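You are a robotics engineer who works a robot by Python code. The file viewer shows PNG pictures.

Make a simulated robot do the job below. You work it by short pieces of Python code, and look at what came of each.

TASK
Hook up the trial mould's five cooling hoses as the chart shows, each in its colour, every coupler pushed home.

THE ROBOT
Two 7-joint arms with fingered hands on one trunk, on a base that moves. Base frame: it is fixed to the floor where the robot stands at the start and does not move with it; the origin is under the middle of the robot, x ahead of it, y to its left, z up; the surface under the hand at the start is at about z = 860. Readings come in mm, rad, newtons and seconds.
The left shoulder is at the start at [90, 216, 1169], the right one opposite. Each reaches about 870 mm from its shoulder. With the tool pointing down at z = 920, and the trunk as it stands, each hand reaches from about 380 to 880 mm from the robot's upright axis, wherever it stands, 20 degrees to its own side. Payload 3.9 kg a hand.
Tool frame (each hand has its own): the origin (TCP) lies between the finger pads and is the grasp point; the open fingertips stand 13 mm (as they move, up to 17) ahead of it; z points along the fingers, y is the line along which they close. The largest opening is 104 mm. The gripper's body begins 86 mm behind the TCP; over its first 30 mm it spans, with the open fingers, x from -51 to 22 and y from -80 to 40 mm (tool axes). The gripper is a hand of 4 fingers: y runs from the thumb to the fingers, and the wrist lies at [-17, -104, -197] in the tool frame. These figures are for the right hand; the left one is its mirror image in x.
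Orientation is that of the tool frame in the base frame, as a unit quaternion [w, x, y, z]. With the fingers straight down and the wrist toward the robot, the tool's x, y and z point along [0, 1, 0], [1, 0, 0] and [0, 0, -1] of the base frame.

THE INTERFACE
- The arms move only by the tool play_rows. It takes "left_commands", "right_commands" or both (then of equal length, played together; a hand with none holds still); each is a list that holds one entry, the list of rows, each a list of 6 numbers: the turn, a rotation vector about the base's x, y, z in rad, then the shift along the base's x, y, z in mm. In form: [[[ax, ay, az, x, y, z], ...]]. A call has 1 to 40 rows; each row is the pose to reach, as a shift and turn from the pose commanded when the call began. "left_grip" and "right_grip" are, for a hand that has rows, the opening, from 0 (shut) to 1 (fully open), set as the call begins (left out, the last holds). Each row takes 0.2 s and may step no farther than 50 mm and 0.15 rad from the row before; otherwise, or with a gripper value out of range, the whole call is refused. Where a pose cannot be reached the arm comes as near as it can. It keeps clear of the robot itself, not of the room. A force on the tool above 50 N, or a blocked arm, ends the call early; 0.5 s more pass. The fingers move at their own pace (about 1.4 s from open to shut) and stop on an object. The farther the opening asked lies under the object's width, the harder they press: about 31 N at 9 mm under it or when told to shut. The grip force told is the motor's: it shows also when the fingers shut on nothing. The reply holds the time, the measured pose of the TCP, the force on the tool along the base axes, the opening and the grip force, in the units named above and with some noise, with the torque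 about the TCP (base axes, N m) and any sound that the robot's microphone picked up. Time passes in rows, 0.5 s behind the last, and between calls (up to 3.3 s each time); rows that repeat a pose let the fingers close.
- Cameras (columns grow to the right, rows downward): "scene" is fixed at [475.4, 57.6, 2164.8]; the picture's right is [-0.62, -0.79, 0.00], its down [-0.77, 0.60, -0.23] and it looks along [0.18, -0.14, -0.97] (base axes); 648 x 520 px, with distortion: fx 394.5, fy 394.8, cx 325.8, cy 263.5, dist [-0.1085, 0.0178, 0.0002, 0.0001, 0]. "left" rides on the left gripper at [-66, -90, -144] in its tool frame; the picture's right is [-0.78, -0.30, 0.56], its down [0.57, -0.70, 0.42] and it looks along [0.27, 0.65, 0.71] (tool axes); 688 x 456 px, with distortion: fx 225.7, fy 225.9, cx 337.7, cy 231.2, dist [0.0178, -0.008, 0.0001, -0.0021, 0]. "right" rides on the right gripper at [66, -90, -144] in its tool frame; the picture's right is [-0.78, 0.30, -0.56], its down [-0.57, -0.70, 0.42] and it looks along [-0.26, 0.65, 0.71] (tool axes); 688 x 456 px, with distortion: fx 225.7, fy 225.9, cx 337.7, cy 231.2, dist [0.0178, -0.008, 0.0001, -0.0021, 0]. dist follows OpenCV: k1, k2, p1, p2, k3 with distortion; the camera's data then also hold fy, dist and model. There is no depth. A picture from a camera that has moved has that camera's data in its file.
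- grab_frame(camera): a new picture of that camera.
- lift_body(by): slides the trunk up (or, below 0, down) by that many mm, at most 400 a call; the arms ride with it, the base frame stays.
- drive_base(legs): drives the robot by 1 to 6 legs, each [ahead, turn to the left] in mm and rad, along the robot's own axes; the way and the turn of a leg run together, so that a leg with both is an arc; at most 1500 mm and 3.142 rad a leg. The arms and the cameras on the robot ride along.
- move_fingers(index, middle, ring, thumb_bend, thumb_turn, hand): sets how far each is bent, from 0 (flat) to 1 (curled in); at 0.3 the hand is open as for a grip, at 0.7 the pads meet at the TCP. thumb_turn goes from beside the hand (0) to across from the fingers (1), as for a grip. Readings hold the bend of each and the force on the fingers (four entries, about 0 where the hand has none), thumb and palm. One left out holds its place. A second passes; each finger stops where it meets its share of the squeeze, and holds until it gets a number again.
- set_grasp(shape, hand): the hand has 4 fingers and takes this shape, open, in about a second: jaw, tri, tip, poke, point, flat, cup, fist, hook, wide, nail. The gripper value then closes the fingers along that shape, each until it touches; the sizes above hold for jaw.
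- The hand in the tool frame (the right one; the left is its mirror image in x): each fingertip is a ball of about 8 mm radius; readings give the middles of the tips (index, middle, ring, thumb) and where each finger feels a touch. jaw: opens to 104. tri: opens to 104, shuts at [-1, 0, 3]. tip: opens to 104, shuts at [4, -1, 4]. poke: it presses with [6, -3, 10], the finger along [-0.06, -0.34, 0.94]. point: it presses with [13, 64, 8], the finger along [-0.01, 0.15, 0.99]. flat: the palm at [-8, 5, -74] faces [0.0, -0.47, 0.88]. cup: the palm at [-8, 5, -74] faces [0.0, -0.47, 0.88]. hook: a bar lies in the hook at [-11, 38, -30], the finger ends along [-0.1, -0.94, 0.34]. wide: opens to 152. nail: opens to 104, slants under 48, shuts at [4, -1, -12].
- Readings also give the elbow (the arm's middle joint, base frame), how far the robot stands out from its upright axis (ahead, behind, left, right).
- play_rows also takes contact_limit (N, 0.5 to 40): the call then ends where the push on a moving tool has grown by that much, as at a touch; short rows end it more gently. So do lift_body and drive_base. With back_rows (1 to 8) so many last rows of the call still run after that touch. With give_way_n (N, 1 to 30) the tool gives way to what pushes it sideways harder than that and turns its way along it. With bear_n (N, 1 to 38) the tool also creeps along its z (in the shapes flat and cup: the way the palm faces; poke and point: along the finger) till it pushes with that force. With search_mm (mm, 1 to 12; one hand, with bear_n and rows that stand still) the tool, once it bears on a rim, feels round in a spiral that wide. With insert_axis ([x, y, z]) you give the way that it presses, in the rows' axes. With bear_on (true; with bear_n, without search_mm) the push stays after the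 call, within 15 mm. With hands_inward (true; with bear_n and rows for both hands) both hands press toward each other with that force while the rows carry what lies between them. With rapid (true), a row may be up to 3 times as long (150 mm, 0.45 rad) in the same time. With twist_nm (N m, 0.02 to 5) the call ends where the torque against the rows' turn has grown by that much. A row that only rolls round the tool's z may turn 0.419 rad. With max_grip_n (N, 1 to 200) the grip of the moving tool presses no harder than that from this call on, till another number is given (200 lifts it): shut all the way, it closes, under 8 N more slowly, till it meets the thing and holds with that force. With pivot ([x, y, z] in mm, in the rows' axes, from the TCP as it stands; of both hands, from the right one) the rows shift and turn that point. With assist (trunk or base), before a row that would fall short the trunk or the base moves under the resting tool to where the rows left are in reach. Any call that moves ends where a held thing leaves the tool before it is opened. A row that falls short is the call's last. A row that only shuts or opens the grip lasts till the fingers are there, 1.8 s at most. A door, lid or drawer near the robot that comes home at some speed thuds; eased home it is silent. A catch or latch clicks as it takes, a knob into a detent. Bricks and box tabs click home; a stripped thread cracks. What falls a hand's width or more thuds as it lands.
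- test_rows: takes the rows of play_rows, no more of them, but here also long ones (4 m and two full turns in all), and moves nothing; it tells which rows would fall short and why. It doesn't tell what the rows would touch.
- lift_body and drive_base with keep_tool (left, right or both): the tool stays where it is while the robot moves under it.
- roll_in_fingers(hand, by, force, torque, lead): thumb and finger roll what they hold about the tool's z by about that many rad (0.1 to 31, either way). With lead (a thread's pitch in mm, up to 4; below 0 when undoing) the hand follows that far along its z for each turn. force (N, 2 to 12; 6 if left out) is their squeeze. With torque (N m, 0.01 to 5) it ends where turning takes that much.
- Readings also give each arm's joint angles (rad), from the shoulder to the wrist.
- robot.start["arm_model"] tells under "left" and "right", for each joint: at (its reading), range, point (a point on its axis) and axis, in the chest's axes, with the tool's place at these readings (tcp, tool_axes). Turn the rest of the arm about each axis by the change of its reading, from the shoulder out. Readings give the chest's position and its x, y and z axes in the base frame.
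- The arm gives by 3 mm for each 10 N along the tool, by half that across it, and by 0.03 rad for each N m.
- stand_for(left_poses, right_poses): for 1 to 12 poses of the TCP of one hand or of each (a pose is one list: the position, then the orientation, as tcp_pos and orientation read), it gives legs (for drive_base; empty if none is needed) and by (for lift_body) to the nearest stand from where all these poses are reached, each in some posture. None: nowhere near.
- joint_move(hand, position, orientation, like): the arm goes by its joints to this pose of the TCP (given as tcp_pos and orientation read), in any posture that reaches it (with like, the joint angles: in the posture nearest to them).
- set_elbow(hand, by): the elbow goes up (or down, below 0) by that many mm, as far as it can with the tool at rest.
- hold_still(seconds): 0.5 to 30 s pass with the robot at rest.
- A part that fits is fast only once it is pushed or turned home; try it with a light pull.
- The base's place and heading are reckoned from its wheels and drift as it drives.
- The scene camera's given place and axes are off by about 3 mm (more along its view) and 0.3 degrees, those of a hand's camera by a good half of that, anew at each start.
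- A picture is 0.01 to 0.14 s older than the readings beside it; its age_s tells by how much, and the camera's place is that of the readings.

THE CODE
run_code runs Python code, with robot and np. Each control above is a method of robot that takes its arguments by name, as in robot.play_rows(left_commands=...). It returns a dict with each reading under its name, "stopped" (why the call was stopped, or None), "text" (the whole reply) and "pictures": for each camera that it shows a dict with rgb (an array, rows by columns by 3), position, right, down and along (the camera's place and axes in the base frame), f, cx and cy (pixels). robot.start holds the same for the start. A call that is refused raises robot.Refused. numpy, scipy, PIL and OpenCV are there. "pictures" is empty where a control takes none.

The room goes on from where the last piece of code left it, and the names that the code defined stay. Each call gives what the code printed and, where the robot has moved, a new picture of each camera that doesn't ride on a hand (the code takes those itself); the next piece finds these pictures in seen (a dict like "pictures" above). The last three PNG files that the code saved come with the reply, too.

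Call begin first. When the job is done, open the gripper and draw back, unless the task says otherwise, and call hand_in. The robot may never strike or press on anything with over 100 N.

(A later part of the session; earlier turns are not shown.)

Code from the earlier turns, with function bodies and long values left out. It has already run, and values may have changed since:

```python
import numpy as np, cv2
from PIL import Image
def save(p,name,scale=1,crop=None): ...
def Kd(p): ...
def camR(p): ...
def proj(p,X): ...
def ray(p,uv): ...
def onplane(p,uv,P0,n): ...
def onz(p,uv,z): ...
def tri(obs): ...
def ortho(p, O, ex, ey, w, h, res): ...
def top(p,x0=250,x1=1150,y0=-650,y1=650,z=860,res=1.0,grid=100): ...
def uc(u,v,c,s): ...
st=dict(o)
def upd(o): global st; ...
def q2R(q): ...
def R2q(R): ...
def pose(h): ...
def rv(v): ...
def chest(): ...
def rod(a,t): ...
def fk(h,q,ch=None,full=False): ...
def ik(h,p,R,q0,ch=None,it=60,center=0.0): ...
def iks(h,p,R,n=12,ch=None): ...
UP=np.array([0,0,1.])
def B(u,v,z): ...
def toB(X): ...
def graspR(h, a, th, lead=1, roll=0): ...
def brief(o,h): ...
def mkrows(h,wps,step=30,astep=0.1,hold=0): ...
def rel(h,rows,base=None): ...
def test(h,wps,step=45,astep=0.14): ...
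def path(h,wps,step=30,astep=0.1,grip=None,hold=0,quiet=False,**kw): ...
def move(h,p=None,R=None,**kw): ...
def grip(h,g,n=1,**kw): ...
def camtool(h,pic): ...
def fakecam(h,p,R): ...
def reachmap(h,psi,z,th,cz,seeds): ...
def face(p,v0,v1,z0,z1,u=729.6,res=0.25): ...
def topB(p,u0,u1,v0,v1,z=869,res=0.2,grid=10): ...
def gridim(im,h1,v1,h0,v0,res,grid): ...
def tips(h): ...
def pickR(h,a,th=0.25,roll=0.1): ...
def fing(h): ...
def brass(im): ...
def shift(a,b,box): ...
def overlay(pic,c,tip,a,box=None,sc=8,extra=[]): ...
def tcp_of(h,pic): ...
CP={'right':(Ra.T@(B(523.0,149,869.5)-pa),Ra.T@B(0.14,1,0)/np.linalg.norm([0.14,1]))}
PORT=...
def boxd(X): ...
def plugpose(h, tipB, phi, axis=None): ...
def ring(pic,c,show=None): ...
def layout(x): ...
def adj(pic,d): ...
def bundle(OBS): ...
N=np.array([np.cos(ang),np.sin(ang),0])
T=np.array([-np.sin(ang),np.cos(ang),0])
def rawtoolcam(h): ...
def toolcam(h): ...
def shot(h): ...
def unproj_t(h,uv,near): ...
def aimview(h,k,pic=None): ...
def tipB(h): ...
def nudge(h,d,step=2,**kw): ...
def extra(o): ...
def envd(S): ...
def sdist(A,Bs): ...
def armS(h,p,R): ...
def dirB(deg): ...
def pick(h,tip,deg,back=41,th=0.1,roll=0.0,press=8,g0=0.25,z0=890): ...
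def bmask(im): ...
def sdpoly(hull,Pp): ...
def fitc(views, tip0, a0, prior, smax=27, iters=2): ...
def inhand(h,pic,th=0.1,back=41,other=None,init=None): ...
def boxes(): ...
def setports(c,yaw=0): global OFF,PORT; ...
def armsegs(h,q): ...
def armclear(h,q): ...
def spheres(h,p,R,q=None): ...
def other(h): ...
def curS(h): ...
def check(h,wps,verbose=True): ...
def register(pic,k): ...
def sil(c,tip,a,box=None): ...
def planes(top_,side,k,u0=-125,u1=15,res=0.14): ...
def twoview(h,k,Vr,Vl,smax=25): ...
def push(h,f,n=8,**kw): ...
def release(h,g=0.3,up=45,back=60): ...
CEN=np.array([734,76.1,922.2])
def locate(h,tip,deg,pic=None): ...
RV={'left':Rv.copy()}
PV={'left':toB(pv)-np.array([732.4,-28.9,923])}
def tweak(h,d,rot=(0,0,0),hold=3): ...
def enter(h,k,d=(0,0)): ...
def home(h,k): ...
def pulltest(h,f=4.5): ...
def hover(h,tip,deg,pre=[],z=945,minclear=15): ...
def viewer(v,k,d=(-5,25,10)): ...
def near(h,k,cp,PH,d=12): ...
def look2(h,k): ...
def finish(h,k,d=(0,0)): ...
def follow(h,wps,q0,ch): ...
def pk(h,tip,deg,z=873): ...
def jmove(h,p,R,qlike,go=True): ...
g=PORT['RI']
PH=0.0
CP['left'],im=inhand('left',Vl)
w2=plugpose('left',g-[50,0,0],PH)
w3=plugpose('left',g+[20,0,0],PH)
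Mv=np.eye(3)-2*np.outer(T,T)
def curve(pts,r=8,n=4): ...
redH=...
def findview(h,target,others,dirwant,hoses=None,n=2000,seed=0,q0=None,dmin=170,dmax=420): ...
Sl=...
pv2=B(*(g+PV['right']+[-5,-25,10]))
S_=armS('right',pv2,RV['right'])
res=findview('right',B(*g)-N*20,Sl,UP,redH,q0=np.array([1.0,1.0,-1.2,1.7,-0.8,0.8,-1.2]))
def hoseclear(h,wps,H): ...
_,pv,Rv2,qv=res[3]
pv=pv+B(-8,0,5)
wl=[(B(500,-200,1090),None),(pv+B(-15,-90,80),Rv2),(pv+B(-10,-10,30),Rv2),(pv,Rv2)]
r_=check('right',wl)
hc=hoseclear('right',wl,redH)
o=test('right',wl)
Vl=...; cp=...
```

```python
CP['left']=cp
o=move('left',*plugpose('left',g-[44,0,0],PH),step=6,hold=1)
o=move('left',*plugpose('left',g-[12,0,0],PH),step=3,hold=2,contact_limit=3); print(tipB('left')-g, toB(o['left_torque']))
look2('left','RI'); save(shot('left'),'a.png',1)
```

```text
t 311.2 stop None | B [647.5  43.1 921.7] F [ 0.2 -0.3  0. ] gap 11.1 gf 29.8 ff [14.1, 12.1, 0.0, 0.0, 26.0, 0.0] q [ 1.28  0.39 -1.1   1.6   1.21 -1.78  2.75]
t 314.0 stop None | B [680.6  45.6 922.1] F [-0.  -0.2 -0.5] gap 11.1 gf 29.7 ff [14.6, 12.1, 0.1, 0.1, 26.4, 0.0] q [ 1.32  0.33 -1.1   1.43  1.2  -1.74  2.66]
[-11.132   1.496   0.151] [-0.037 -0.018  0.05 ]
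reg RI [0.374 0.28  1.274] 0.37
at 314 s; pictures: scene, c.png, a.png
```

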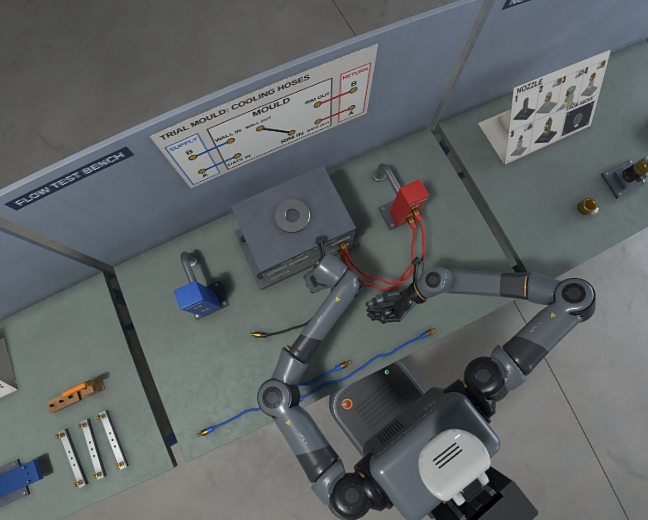

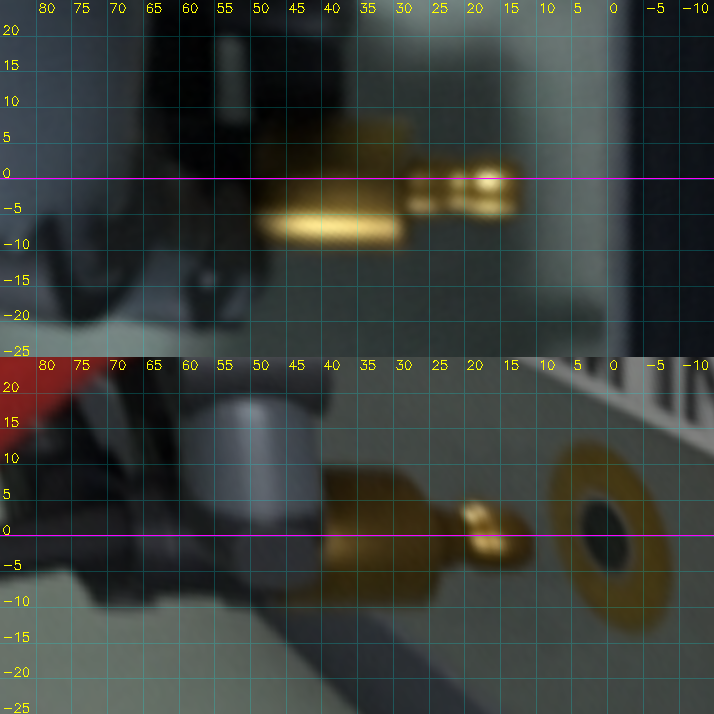

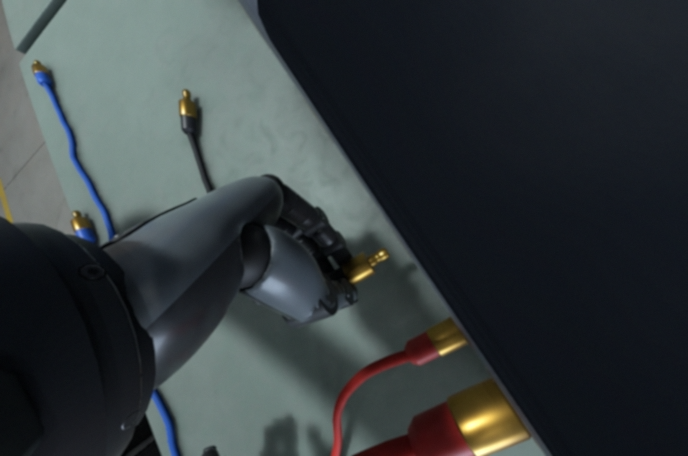

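```python
ok=finish('left','RI',(0.2,0.3))
```

```text
t 314.8 stop None | B [682.5  44.4 922.1] F [ 0.2  0.1 -0.3] gap 11.1 gf 30.4 ff [14.6, 12.1, 0.0, 0.0, 26.4, 0.0] q [ 1.33  0.33 -1.1   1.41  1.2  -1.74  2.65]
   tip [724.755  41.55  921.629]
t 318.5 stop stopped in row 16 (left hand): the force on the tool changed by as much as was asked; the commanded pose now lies on the row's line, as far along as the tool got | B [699.2  45.1 922.4] F [ 1.  -1.3 -0.3] gap 11.7 gf 30.1 ff [14.9, 12.3, 0.0, 0.0, 27.0, 0.1] q [ 1.35  0.29 -1.11  1.32  1.2  -1.72  2.6 ]
   tip [741.489  42.127 921.965]
depth 7.5 tq [-0.008  0.039 -0.05 ]
t 320.6 stop None | B [703.6  44.9 923.4] F [-8.6  1.2 -0.6] gap 11.1 gf 30.5 ff [16.0, 12.4, 0.0, 0.1, 27.3, 0.1] q [ 1.37  0.26 -1.11  1.26  1.21 -1.72  2.57]
   tip [745.911  41.815 922.731] ft [-13.093   1.87   -1.2  ] tq [0.057 0.022 0.01 ]
tips [[-8.5, 13.1, 3.9], [11.2, 12.3, 1.5], [30.8, -3.7, -63.7], [0.7, -14.2, 3.4]] touch [[-7.8, 8.2, 2.6], [11.5, 8.6, 3.0], None, [1.3, -8.3, 2.8]]
depth 11.9
t 322.4 stop None | B [712.   43.4 923.9] F [-15.4   0.7  -0.6] gap 10.5 gf 29.8 ff [14.3, 13.6, 0.1, 0.0, 27.3, 0.0] q [ 1.39  0.24 -1.11  1.19  1.21 -1.7   2.54]
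   >> heard: snap
   tip [754.235  40.3   923.129] ft [-17.525   0.602  -0.2  ] tq [0.036 0.069 0.11 ]
tips [[-8.2, 13.6, 4.0], [11.1, 12.7, 3.3], [30.8, -3.7, -63.7], [4.5, -13.7, 1.7]] touch [[-7.3, 8.9, 3.5], [11.1, 8.2, 2.6], None, [4.5, -9.5, 2.9]]
   ## heard: snap
depth 20.2
t 323.5 stop None | B [712.   43.5 923.7] F [-6.7 -1.  -1.5] gap 10.9 gf 29.9 ff [14.5, 13.3, 0.0, 0.1, 27.7, 0.0] q [ 1.38  0.25 -1.11  1.22  1.2  -1.71  2.56]
   tip [754.315  40.406 923.192]
t 324.4 stop None | B [710.7  44.3 925.5] F [-0.7 -2.2 -0. ] gap 10.9 gf 29.8 ff [13.3, 12.1, 0.1, 0.1, 27.7, 0.0] q [ 1.37  0.26 -1.1   1.24  1.2  -1.71  2.56]
   tip [752.998  41.109 925.115]
t 325.3 stop None | B [709.6  44.  923.5] F [ 2.9 -3.  -0. ] gap 11.0 gf 30.6 ff [13.6, 11.2, 0.0, 0.0, 27.5, 0.1] q [ 1.36  0.26 -1.1   1.26  1.2  -1.71  2.57]
   tip [751.862  40.964 923.233]
t 326.2 stop None | B [705.2  45.1 921.7] F [ 3.1 -2.6  1.8] gap 11.1 gf 29.6 ff [14.1, 9.9, 0.0, 0.0, 27.7, 0.0] q [ 1.36  0.27 -1.1   1.28  1.19 -1.72  2.58]
   tip [747.432  42.049 921.447]
t 327.2 stop None | B [704.5  45.3 922.5] F [ 6.6 -3.2  1. ] gap 9.3 gf 30.1 ff [13.8, 10.5, 0.0, 0.1, 28.6, 0.1] q [ 1.35  0.28 -1.1   1.3   1.19 -1.72  2.6 ]
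   tip [746.768  42.415 922.321]
OK
at 327 s; pictures: scene, c.png
```

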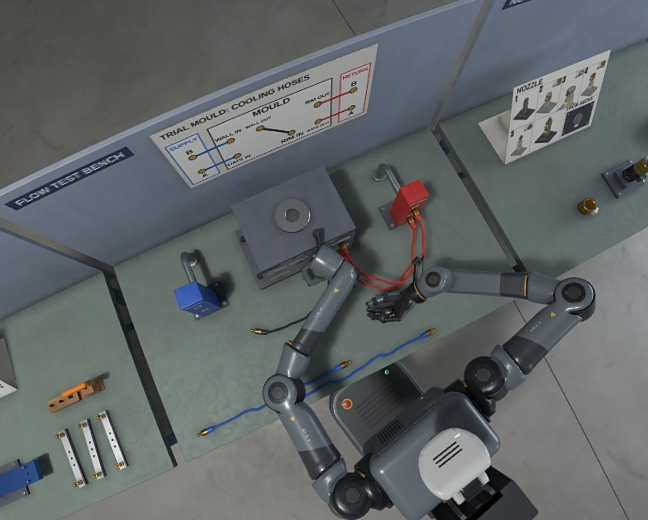

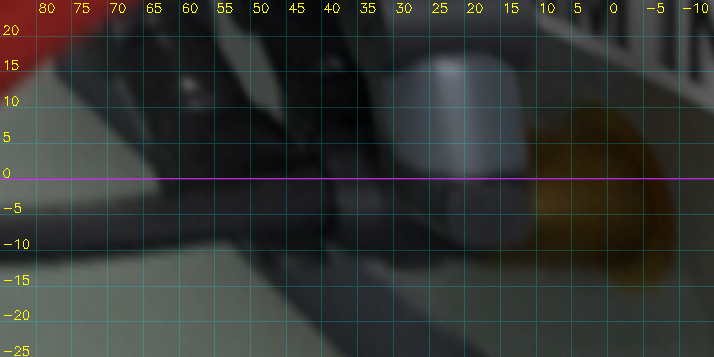

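```python
release('left'); del CP['left']
Vl=shot('left'); Vr=shot('right'); Image.fromarray(planes(Vl,Vr,'RI',u0=-85)).save('c.png')
pr,Rr_=pose('right'); path('right',[(pr+B(-10,-10,30),Rr_),(pr+B(-5,-120,90),Rr_)],step=30)
pl,Rl=pose('left'); path('left',[(pl+B(-20,20,60),Rl)],step=30)
Image.fromarray(topB(shot('scene'),330,850,-600,700,z=868,res=1,grid=100)).save('b.png')
Vl=shot('left'); save(Vl,'a.png',1.3)
```

```text
t 327.7 stop None | B [704.7  45.5 922.6] F [ 2.4 -1.7  0.4] gap 9.0 gf 29.4 ff [15.4, 12.1, 0.1, 0.1, 29.4, 0.0] q [ 1.36  0.27 -1.1   1.29  1.19 -1.72  2.59]
   tip [746.944  42.603 922.203]
t 329.2 stop None | B [703.3  44.7 923.4] F [ 0.7 -0.6  0.1] gap 31.5 gf 0.1 ff [0.0, 0.0, 0.0, 0.0, 0.0, 0.0] q [ 1.35  0.28 -1.1   1.29  1.19 -1.72  2.59]
t 332.9 stop None | B [640.3  69.  961.4] F [-0.4  0.6  0. ] gap 31.5 gf 0.0 ff [0.1, 0.0, 0.0, 0.0, 0.1, 0.0] q [ 1.3   0.48 -1.04  1.69  1.27 -1.84  2.76]
t 334.8 stop None | B [ 514.  -145.6 1051.3] F [-0.4  0.  -0.2] gap 20.0 gf 0.1 ff [0.0, 0.1, 0.0, 0.0, 0.0, 0.0] q [ 1.06  2.32 -1.55  2.26 -0.27  1.09 -1.18]
t 335.9 stop None | B [ 620.2   88.6 1020.8] F [-0.4  0.1 -0.2] gap 31.5 gf 0.1 ff [0.0, 0.0, 0.0, 0.0, 0.0, 0.0] q [ 1.48  0.65 -1.09  1.8   1.52 -1.8   2.8 ]
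at 336 s; pictures: scene, c.png, b.png, a.png
```

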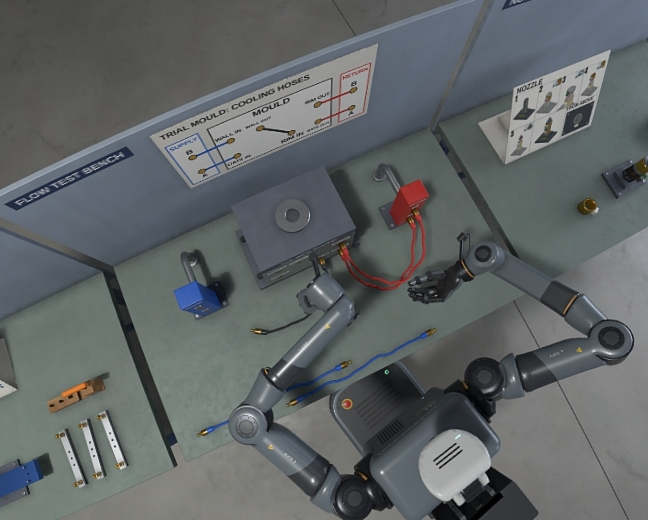

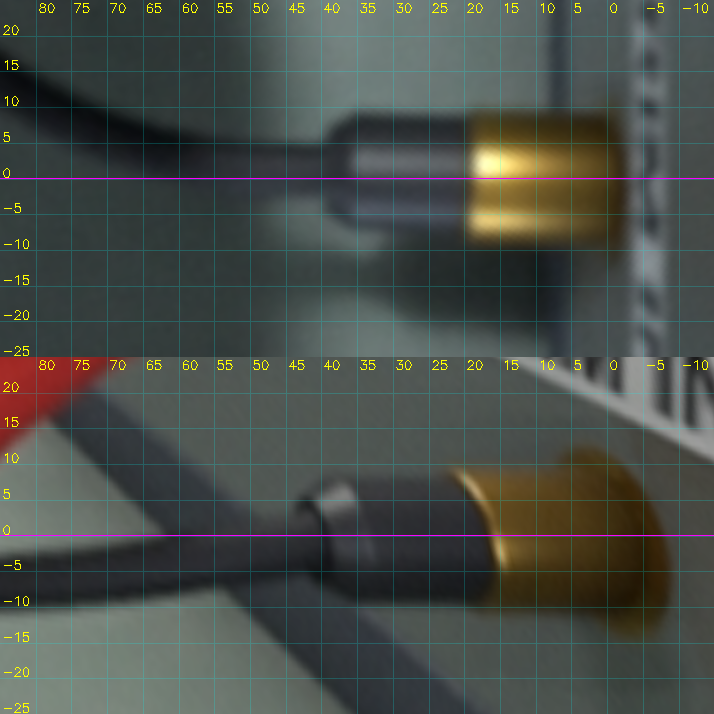

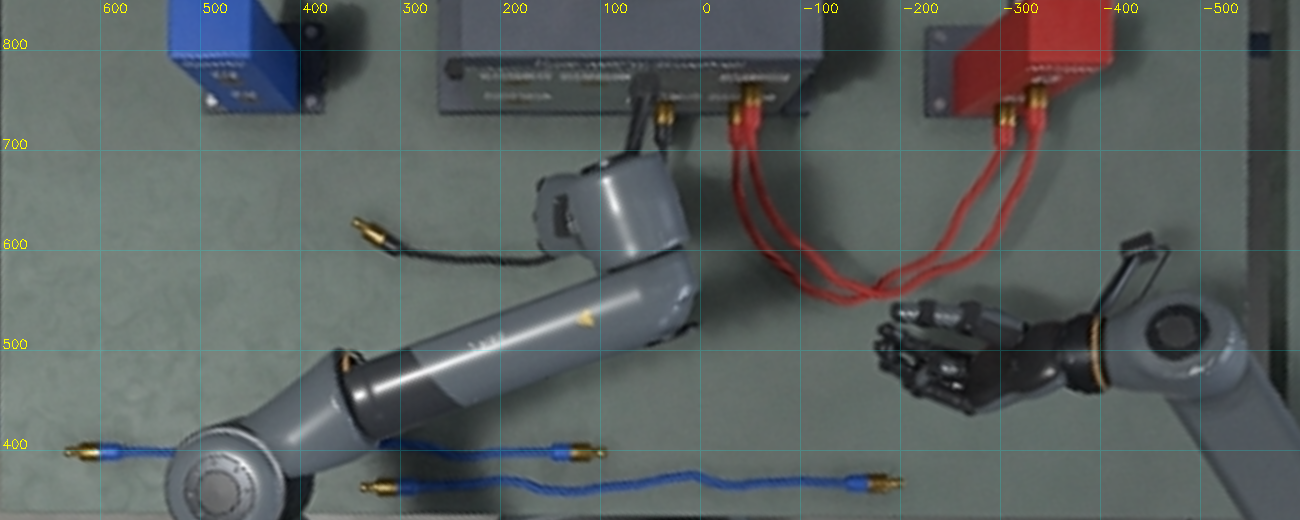

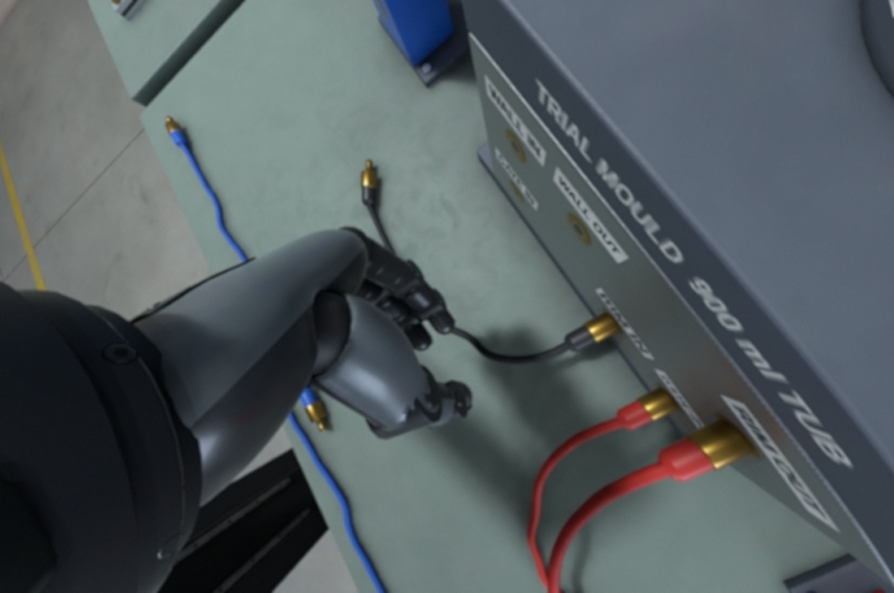

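```python
pl,Rl=pose('left'); wl=[(B(580,200,1150),Rl),(B(560,430,1250),pickR('left',dirB(-70),0.1,0))]
r_=check('left',wl); o=test('left',wl)
path('left',wl,step=35)
jmove('left',B(560,470,1250),RV['left'],[1.0,1.4,-0.9,1.4,-0.45,1.5,-1.4])
```

```text
err 0.0 margin 0.02 armclear 136.0 camclear 140.0 other arm 219.0 q [ 1.354  1.598 -0.648  1.926  1.593 -1.575  0.882]
every row is in reach
left fingertips at the last pose, as now bent (base frame): [[663.0, 296.0, 1248.0], [661.0, 316.0, 1246.0], [626.0, 336.0, 1302.0], [614.0, 298.0, 1248.0]]
t 340.1 stop None | B [ 559.3  430.8 1250. ] F [-1.1 -0.6  0.3] gap 31.5 gf 0.2 ff [0.1, 0.1, 0.1, 0.0, 0.0, 0.0] q [ 1.68  1.68 -1.04  1.94  1.67 -1.47  0.87]
q1 [ 1.884  1.397 -2.231  0.875  0.104  1.987 -1.739] err 11.1 margin 0.02 env/other [181. 459.]
at 340 s; pictures: scene
```

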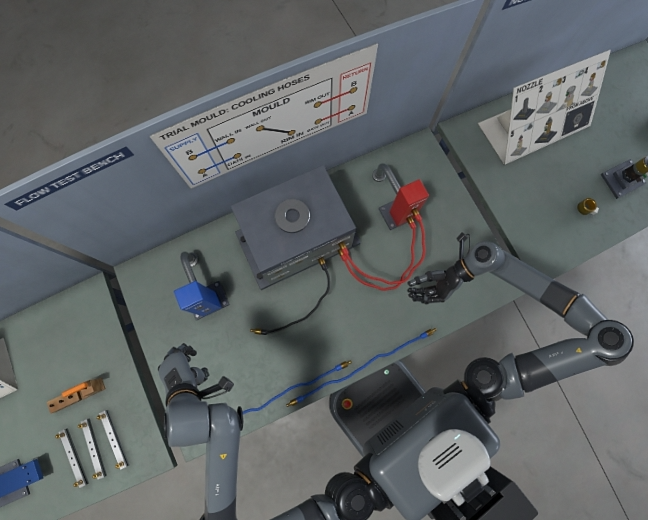

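```python
Rpark=rv([0,0,0.8])@RV['left']
if jmove('left',B(600,520,1280),Rpark,[1.0,1.4,-0.9,1.4,-0.45,1.2,-1.4]):
    tp,dg=hover('right',(631,348),58,[(B(520,-20,1080),pickR('right',dirB(58),0.3,0)),(B(570,220,1020),pickR('right',dirB(58),0.1,0))])
```

```text
q1 [ 0.912  1.725 -0.733  1.264 -0.391  1.269 -1.008] err 0.0 margin 0.74 env/other [210. 469.]
t 343.8 stop None | B [ 599.2  519.5 1279.4] F [-1.1 -0.3  0. ] gap 31.5 gf 0.0 ff [0.0, 0.0, 0.0, 0.0, 0.0, 0.0] q [ 1.61  1.82 -1.58  1.34 -0.22  1.22 -1.13]
err 0.0 margin 0.09 armclear 165.0 camclear 147.0 other arm 134.0 q [ 1.705  0.047 -1.326  0.926 -2.115  1.707 -1.169]
every row is in reach
right fingertips at the last pose, as now bent (base frame): [[681.0, 172.0, 871.0], [668.0, 159.0, 869.0], [633.0, 158.0, 925.0], [649.0, 192.0, 871.0]]
t 350.7 stop None | B [602.3 304.8 943.5] F [ 0.4  0.8 -0.4] gap 25.0 gf 0.0 ff [0.0, 0.0, 0.0, 0.0, 0.1, 0.0] q [ 1.81  0.05 -1.51  0.9  -1.9   1.61 -1.13]
found [628.906 345.248 868.799] 56.2 score 20.0 [0.241]
at 351 s; pictures: scene, a.png
```

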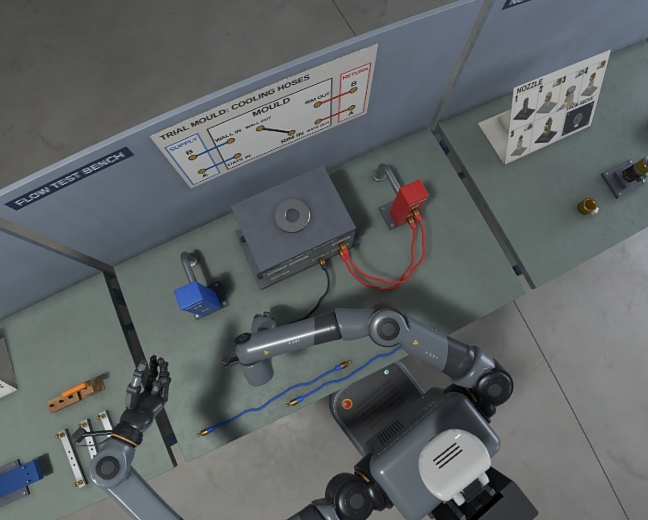

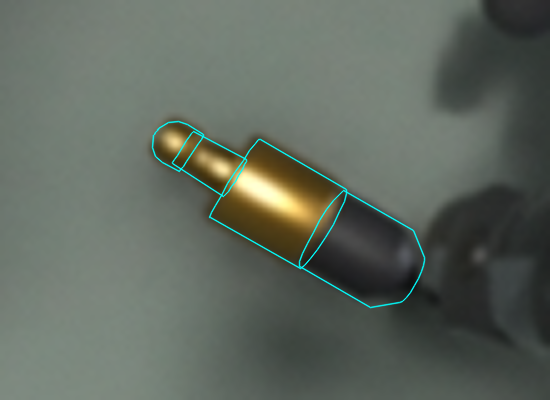

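```python
Va=pick('right',tp,dg,back=40.5)
o=nudge('right',[-3,-6,45],step=6,hold=3); fing('right')
Vb=shot('right'); CP['right'],im=inhand('right',Vb); Image.fromarray(im).save('a.png')
g=PORT['WO']; PH=0.15
wps=[plugpose('right',[590,230,975],0.45,dirB(25)),plugpose('right',[630,140,996],0.3,dirB(5)),plugpose('right',g-[50,0,0],PH)]; w3=plugpose('right',g+[20,0,0],PH)
r_=check('right',wps+[w3]); o=test('right',wps+[w3])
```

```text
t 355.4 stop stopped in row 11 (right hand): the force on the tool changed by as much as was asked; the commanded pose now lies on the row's line, as far along as the tool got | B [605.7 311.7 874. ] F [ 0.2 -0.2  1.2] gap 25.1 gf 0.1 ff [0.1, 1.2, 0.1, 0.0, 0.0, 0.0] q [ 1.71 -0.09 -1.58  0.73 -1.95  1.53 -1.11]
tips [[9.1, 21.2, 4.5], [-11.1, 19.9, 3.9], [-30.4, -6.8, -54.7], [0.2, -21.5, 3.1]] touch [None, [-16.1, 17.8, 11.6], None, None]
[[628.617 307.739 870.503]
 [616.255 291.762 869.081]
 [579.946 286.068 925.37 ]
 [588.201 324.198 870.861]]
t 356.9 stop None | B [605.3 311.2 873.6] F [ 1.2 -0.1  6.3] gap 26.1 gf 0.0 ff [0.0, 8.9, 0.1, 0.0, 0.0, 0.0] q [ 1.71 -0.09 -1.58  0.73 -1.95  1.53 -1.11]
tips [[9.1, 21.2, 4.5], [-11.1, 19.9, 3.9], [-30.4, -6.8, -54.7], [0.2, -21.5, 3.1]] touch [None, [-16.5, 16.1, 12.0], None, None]
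[[628.209 307.192 870.134]
 [615.818 291.237 868.723]
 [579.437 285.702 924.983]
 [587.824 323.73  870.423]]
t 359.1 stop None | B [606.3 312.1 872.3] F [ 1.1 -0.8  7.2] gap 11.4 gf 30.2 ff [15.8, 19.8, 0.0, 0.0, 29.8, 0.1] q [ 1.71 -0.09 -1.58  0.73 -1.95  1.53 -1.1 ]
tips [[8.1, 15.1, 4.9], [-11.1, 13.8, 3.0], [-30.4, -5.1, -64.3], [-0.9, -12.7, 2.4]] touch [[8.3, 10.2, 3.4], [-13.5, 9.0, 4.2], None, [-0.5, -7.3, 2.1]]
[[623.582 310.701 868.317]
 [611.702 295.444 868.202]
 [581.202 284.426 933.067]
 [595.387 318.638 869.78 ]]
t 361.5 stop None | B [601.8 306.4 913.1] F [ 0.4  0.2 -0.3] gap 11.2 gf 30.4 ff [15.4, 12.7, 0.1, 0.0, 28.5, 0.0] q [ 1.78 -0.01 -1.54  0.84 -1.91  1.58 -1.1 ]
tips [[8.1, 15.1, 4.9], [-11.1, 13.8, 3.0], [-30.4, -5.1, -64.3], [0.7, -13.6, 2.3]] touch [[8.2, 9.9, 3.5], [-11.2, 8.3, 3.3], None, [0.3, -8.4, 1.4]]
tip [39.581 -0.354  4.716] axis [ 0.999 -0.027  0.038] dil [0.228] back 40.0
err 0.0 margin 0.05 armclear 25.0 camclear 71.0 other arm 139.0 q [ 1.629  0.581 -1.33   0.954 -1.612  1.813 -0.642]
every row is in reach
right fingertips at the last pose, as now bent (base frame): [[727.0, -58.0, 991.0], [709.0, -52.0, 992.0], [687.0, -55.0, 1061.0], [725.0, -31.0, 1003.0]]
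at 362 s; pictures: scene, a.png
```

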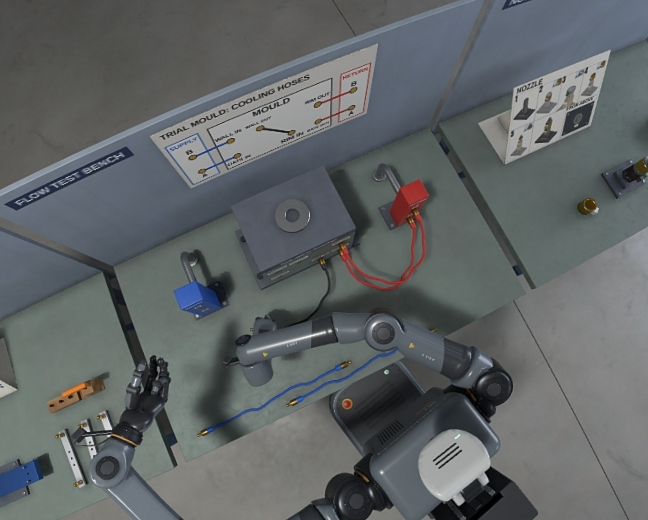

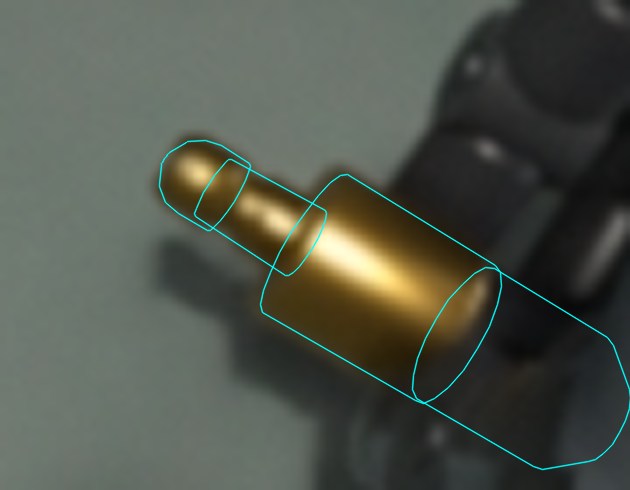

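```python
o=path('right',wps,step=18,astep=0.08,hold=1); fing('right')
pv2=B(*(g+PV['left']+[-5,30,15]))
wl=[(pv2+B(30,200,150),rv([0,0,0.3])@RV['left']),(pv2+B(0,80,40),RV['left']),(pv2,RV['left'])]
r_=check('left',wl); o=test('left',wl)
if r_[:,2:].min()>25 and 'every row' in o['text']:
    path('left',wl,step=35,hold=3,grip=0.2)
    Vr=shot('right');Vl=shot('left'); save(Vl,'a.png',1)
    cp=twoview('right','WO',Vr,Vl); print(cp)
```

```text
t 365.5 stop None | B [ 646.2  112.4 1001.8] F [-0.4  0.4  0.5] gap 10.9 gf 30.0 ff [15.7, 12.5, 0.0, 0.1, 28.6, 0.1] q [ 1.79  0.71 -1.6   1.29 -1.33  1.68 -0.44]
   off by 3.3 0.005
tips [[8.1, 15.1, 4.9], [-11.2, 12.9, 3.0], [-30.2, -4.4, -64.3], [0.7, -13.6, 2.3]] touch [[8.3, 10.2, 4.3], [-10.9, 7.5, 3.5], None, [0.2, -7.9, 3.3]]
err 0.0 margin 0.41 armclear 157.0 camclear 169.0 other arm 80.0 q [ 1.398  1.543 -1.715  2.107 -0.2    0.843 -1.639]
every row is in reach
left fingertips at the last pose, as now bent (base frame): [[523.0, 25.0, 1034.0], [503.0, 27.0, 1037.0], [495.0, 92.0, 1059.0], [522.0, 35.0, 1082.0]]
t 369.0 stop None | B [ 498.3  143.9 1059.2] F [ 0.3 -0.2  0. ] gap 22.1 gf 0.0 ff [0.1, 0.0, 0.0, 0.0, 0.1, 0.1] q [ 1.36  1.55 -1.68  2.11 -0.21  0.84 -1.64]
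no ring (array([734.  , 110.85, 998.25]), array([229.988, 212.497]), 0.07695569097995758)
reg WO [-0.329 -1.133  1.461] 0.39
tip-port [-48.043  -0.634  -0.392] was [-48.337   1.99    1.647] axis [ 0.997 -0.044 -0.066] was [0.982 0.158 0.103] [-0.042 -0.485]
(array([39.921,  2.838,  5.629]), array([0.996, 0.041, 0.082]))
at 369 s; pictures: scene, a.png, b.png, c.png
```

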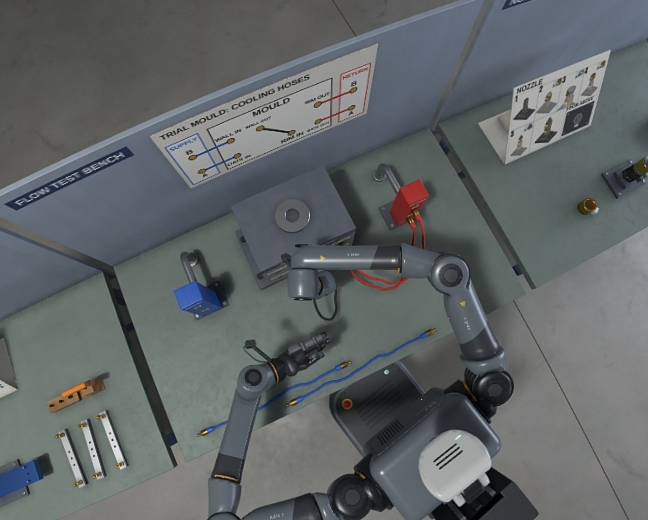

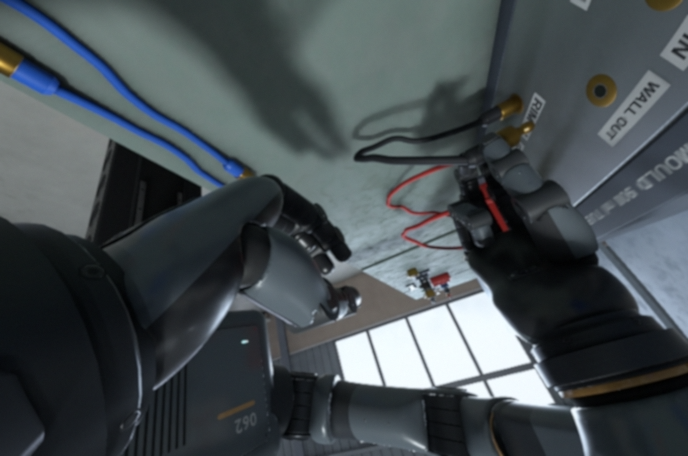

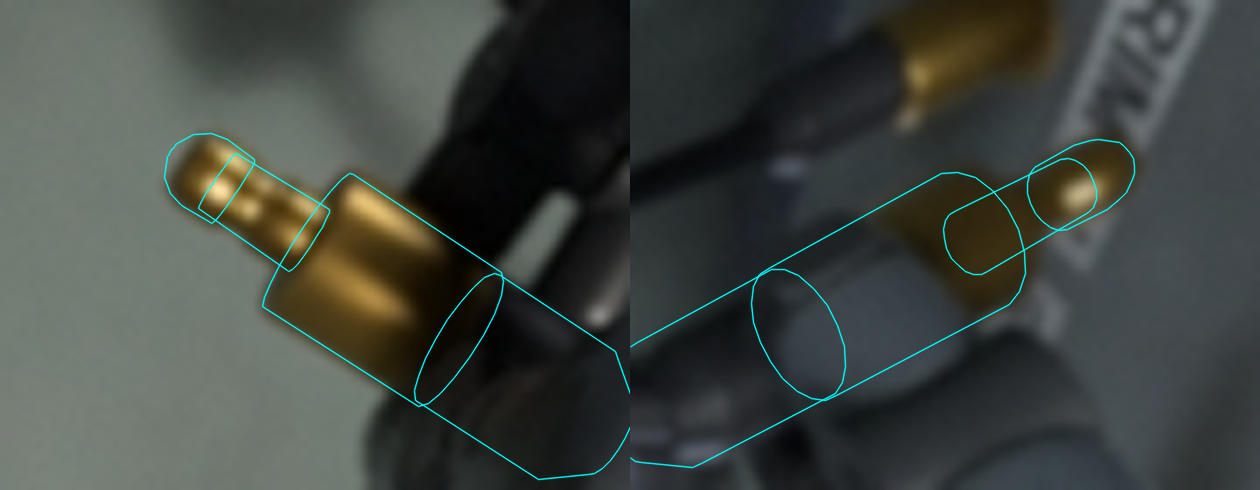

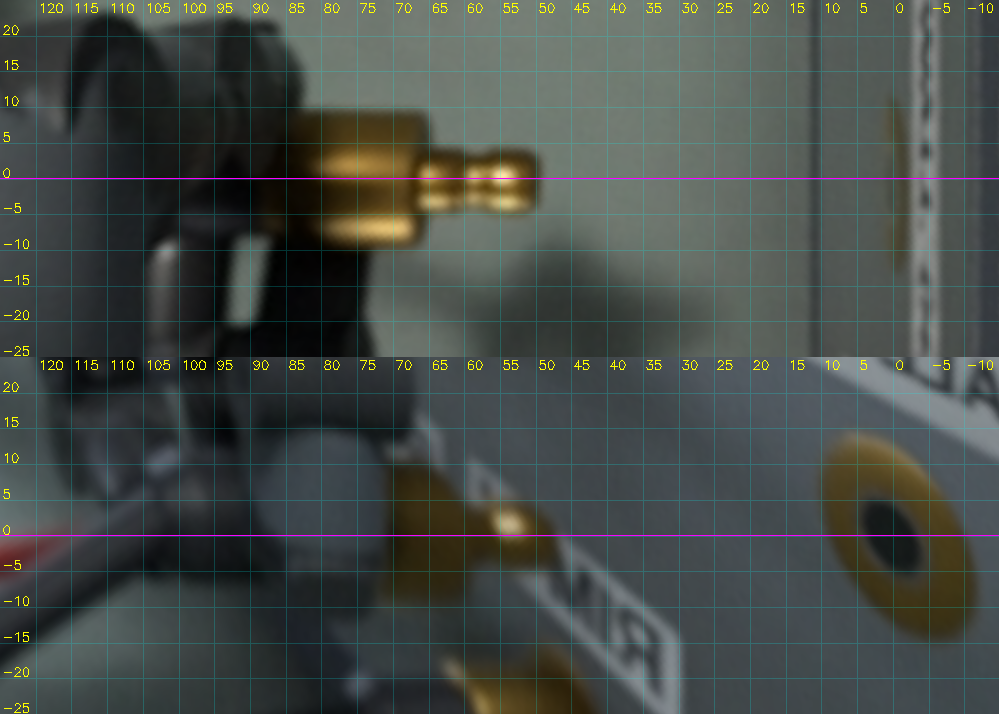

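```python
CP['right']=cp
tweak('right',[0,0,0],rot=(0,-0.055,0.035),hold=0)
o=nudge('right',[36,-0.3,0.2],step=10,hold=3)
look2('right','WO')
```

```text
t 369.7 stop None | B [644.1 109.7 996.9] F [0.5 0.1 0. ] gap 10.9 gf 30.3 ff [15.3, 12.5, 0.1, 0.0, 28.2, 0.0] q [ 1.8   0.73 -1.6   1.35 -1.38  1.64 -0.42]
   tip [684.363 109.119 993.68 ]
t 371.3 stop None | B [679.8 109.  998.3] F [ 0.5  0.4 -0.2] gap 11.0 gf 30.3 ff [15.8, 12.7, 0.1, 0.1, 28.8, 0.0] q [ 1.78  0.69 -1.61  1.21 -1.4   1.63 -0.52]
   tip [720.13  108.503 995.332]
reg WO [-0.391 -1.063  1.249] 0.4
at 371 s; pictures: scene, c.png
```

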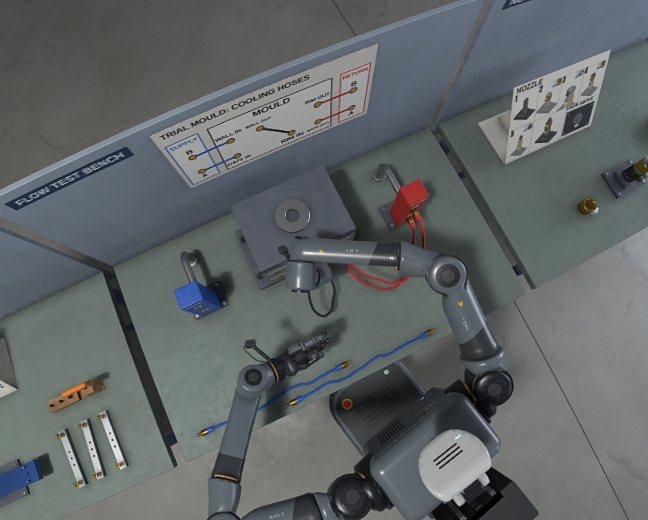

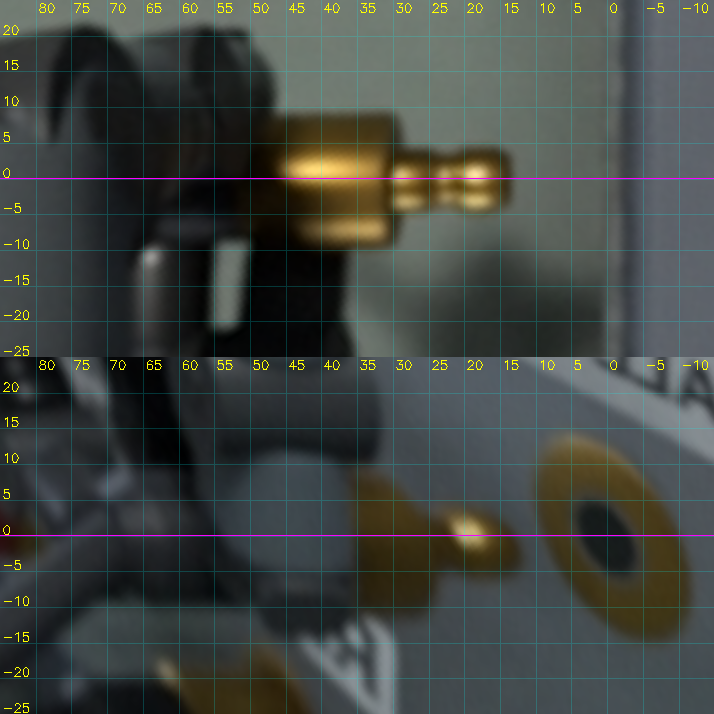

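```python
p_,R_=pose('right'); r_=check('right',[(p_+N*38,R_)])
if r_[:,2].min()>5:
    ok=finish('right','WO',(-0.2,0.9))
    if ok:
        release('right'); del CP['right']
        Vl=shot('left'); Vr=shot('right'); Image.fromarray(planes(Vr,Vl,'WO',u0=-85)).save('c.png')
```

```text
err 0.0 margin 0.37 armclear 26.0 camclear 73.0 other arm 137.0 q [ 1.771  0.618 -1.623  1.02  -1.405  1.639 -0.639]
t 372.2 stop None | B [684.  108.3 997.3] F [-0.7  1.  -0.9] gap 11.0 gf 29.3 ff [16.1, 13.0, 0.0, 0.0, 29.3, 0.0] q [ 1.78  0.69 -1.61  1.2  -1.4   1.64 -0.52]
   tip [724.278 107.687 994.316]
t 376.3 stop stopped in row 18 (right hand): the force on the tool changed by as much as was asked; the commanded pose now lies on the row's line, as far along as the tool got | B [702.  108.6 998.3] F [-0.1  1.4 -1.7] gap 10.9 gf 29.9 ff [16.3, 12.8, 0.1, 0.0, 29.3, 0.0] q [ 1.78  0.65 -1.62  1.1  -1.4   1.64 -0.59]
   tip [742.318 108.015 995.316]
depth 8.3 tq [-0.028  0.035  0.02 ]
t 378.2 stop None | B [708.3 108.7 999.9] F [-9.1 -1.  -1.1] gap 11.2 gf 30.4 ff [16.8, 13.2, 0.0, 0.0, 29.3, 0.1] q [ 1.77  0.63 -1.62  1.06 -1.4   1.65 -0.62]
   tip [748.533 108.179 996.617] ft [-13.736  -0.828  -1.6  ] tq [-0.021  0.098 -0.06 ]
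tips [[8.3, 14.0, 4.6], [-11.2, 12.9, 3.0], [-30.2, -4.4, -64.3], [-1.1, -13.7, 2.9]] touch [[7.5, 9.2, 4.2], [-11.0, 7.3, 3.3], None, [-0.4, -7.6, 2.6]]
depth 14.5
t 380.3 stop None | B [715.  109.1 998.6] F [-16.9  -1.4  -2.5] gap 10.0 gf 29.9 ff [15.6, 15.1, 0.0, 0.0, 29.3, 0.0] q [ 1.77  0.61 -1.62  1.   -1.4   1.65 -0.65]
   >> heard: snap
   tip [755.284 108.456 995.228] ft [-17.96   -1.641  -2.5  ] tq [-0.039  0.084 -0.15 ]
tips [[7.6, 14.9, 4.2], [-11.1, 14.0, 3.1], [-30.2, -4.4, -64.3], [-3.3, -13.7, 1.8]] touch [[8.1, 9.9, 3.6], [-11.5, 9.5, 2.2], None, [-3.9, -8.6, 1.7]]
   ## heard: snap
depth 21.3
t 381.4 stop None | B [714.5 109.1 998.6] F [-10.   -0.8  -2.2] gap 10.0 gf 29.3 ff [15.0, 14.8, 0.1, 0.0, 28.7, 0.0] q [ 1.77  0.62 -1.62  1.02 -1.4   1.65 -0.64]
   tip [754.788 108.508 995.39 ]
t 382.3 stop None | B [713.  109.4 998.9] F [-3.7  2.  -1. ] gap 9.9 gf 30.2 ff [14.2, 13.5, 0.0, 0.1, 29.5, 0.0] q [ 1.77  0.63 -1.62  1.04 -1.41  1.65 -0.63]
   tip [753.304 108.774 995.838]
t 383.2 stop None | B [712.9 109.3 998.7] F [ 0.9  1.5 -1.1] gap 10.3 gf 29.7 ff [14.3, 13.9, 0.0, 0.0, 29.4, 0.1] q [ 1.77  0.63 -1.62  1.04 -1.41  1.64 -0.62]
   tip [753.23  108.562 995.7  ]
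t 384.1 stop None | B [714.6 109.5 998.7] F [ 8.6  1.2 -0.2] gap 10.4 gf 30.3 ff [14.1, 14.2, 0.1, 0.0, 29.6, 0.0] q [ 1.77  0.64 -1.61  1.06 -1.41  1.64 -0.61]
   tip [754.927 108.863 995.883]
OK
t 384.6 stop None | B [714.8 109.5 998.8] F [ 4.1  1.1 -0.4] gap 10.4 gf 29.5 ff [14.1, 14.2, 0.0, 0.0, 29.2, 0.0] q [ 1.77  0.63 -1.62  1.05 -1.41  1.64 -0.62]
   tip [755.138 108.822 995.905]
t 387.4 stop None | B [713.7 109.7 999.5] F [ 0.5  0.3 -0.4] gap 31.4 gf 0.1 ff [0.0, 0.0, 0.0, 0.0, 0.1, 0.0] q [ 1.77  0.63 -1.62  1.04 -1.41  1.64 -0.63]
t 391.1 stop None | B [ 647.6   90.  1040.6] F [-0.2 -0.5  0.3] gap 31.4 gf 0.1 ff [0.1, 0.1, 0.1, 0.0, 0.1, 0.1] q [ 1.83  0.81 -1.57  1.38 -1.37  1.7  -0.46]
   off by 3.8 0.003
at 391 s; pictures: scene, c.png
```

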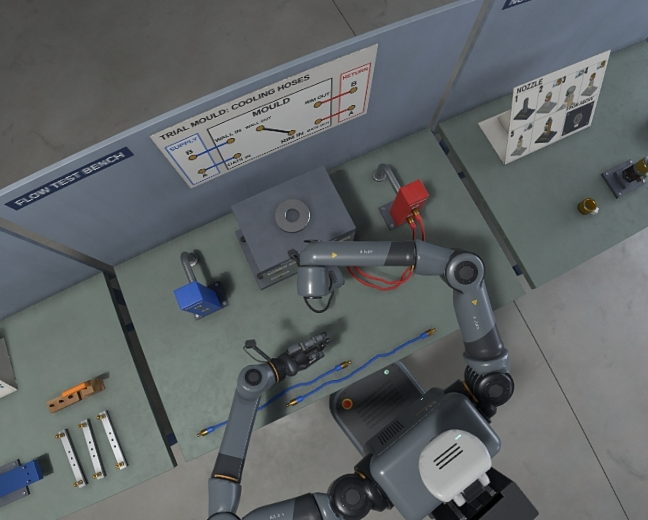

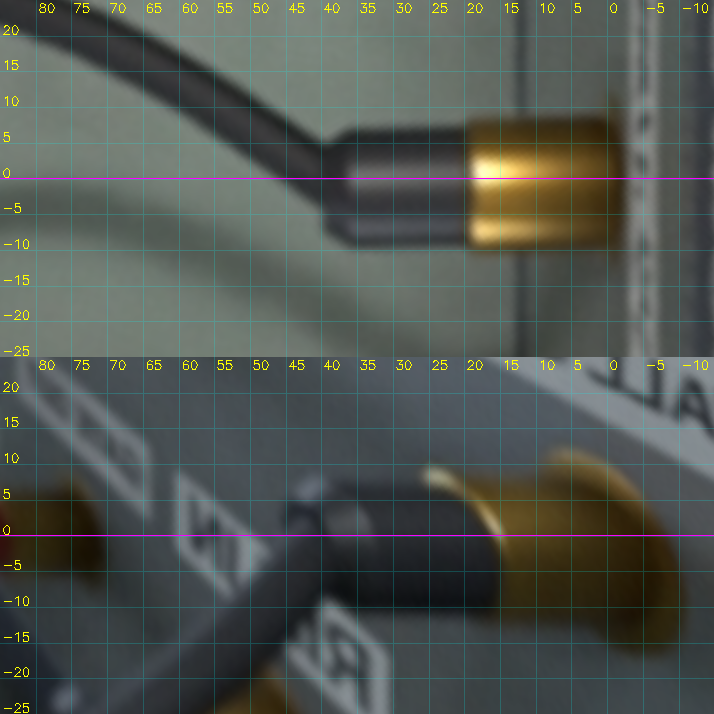

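```python
pr,Rr_=pose('right'); path('right',[(pr+B(-30,-60,60),Rr_),(B(560,-150,1120),pickR('right',dirB(30),0.1,0))],step=35)
Vl2=shot('left'); save(Vl2,'a.png',1.5)
pl,Rl=pose('left'); path('left',[(pl+B(10,150,90),rv([0,0,0.3])@Rl)],step=40,hold=2)
Vl3=shot('left'); save(Vl3,'c.png',1.5)
Sa=shot('scene'); Image.fromarray(topB(Sa,330,850,-400,700,z=868,res=0.8,grid=100)).save('b.png')
```

```text
t 393.6 stop None | B [ 561.2 -146.9 1120.4] F [ 1.2  0.2 -0.6] gap 31.4 gf 0.1 ff [0.0, 0.0, 0.1, 0.0, 0.0, 0.0] q [ 1.99  1.62 -1.51  2.16 -1.64  1.94 -1.05]
   off by 3.4 0.003
t 395.2 stop None | B [ 508.9  293.8 1148.8] F [-0.4  0.2  0.1] gap 22.1 gf 0.0 ff [0.1, 0.0, 0.0, 0.0, 0.0, 0.0] q [ 1.37  1.95 -1.58  2.06 -0.14  1.04 -1.51]
at 395 s; pictures: scene, a.png, c.png, b.png
```

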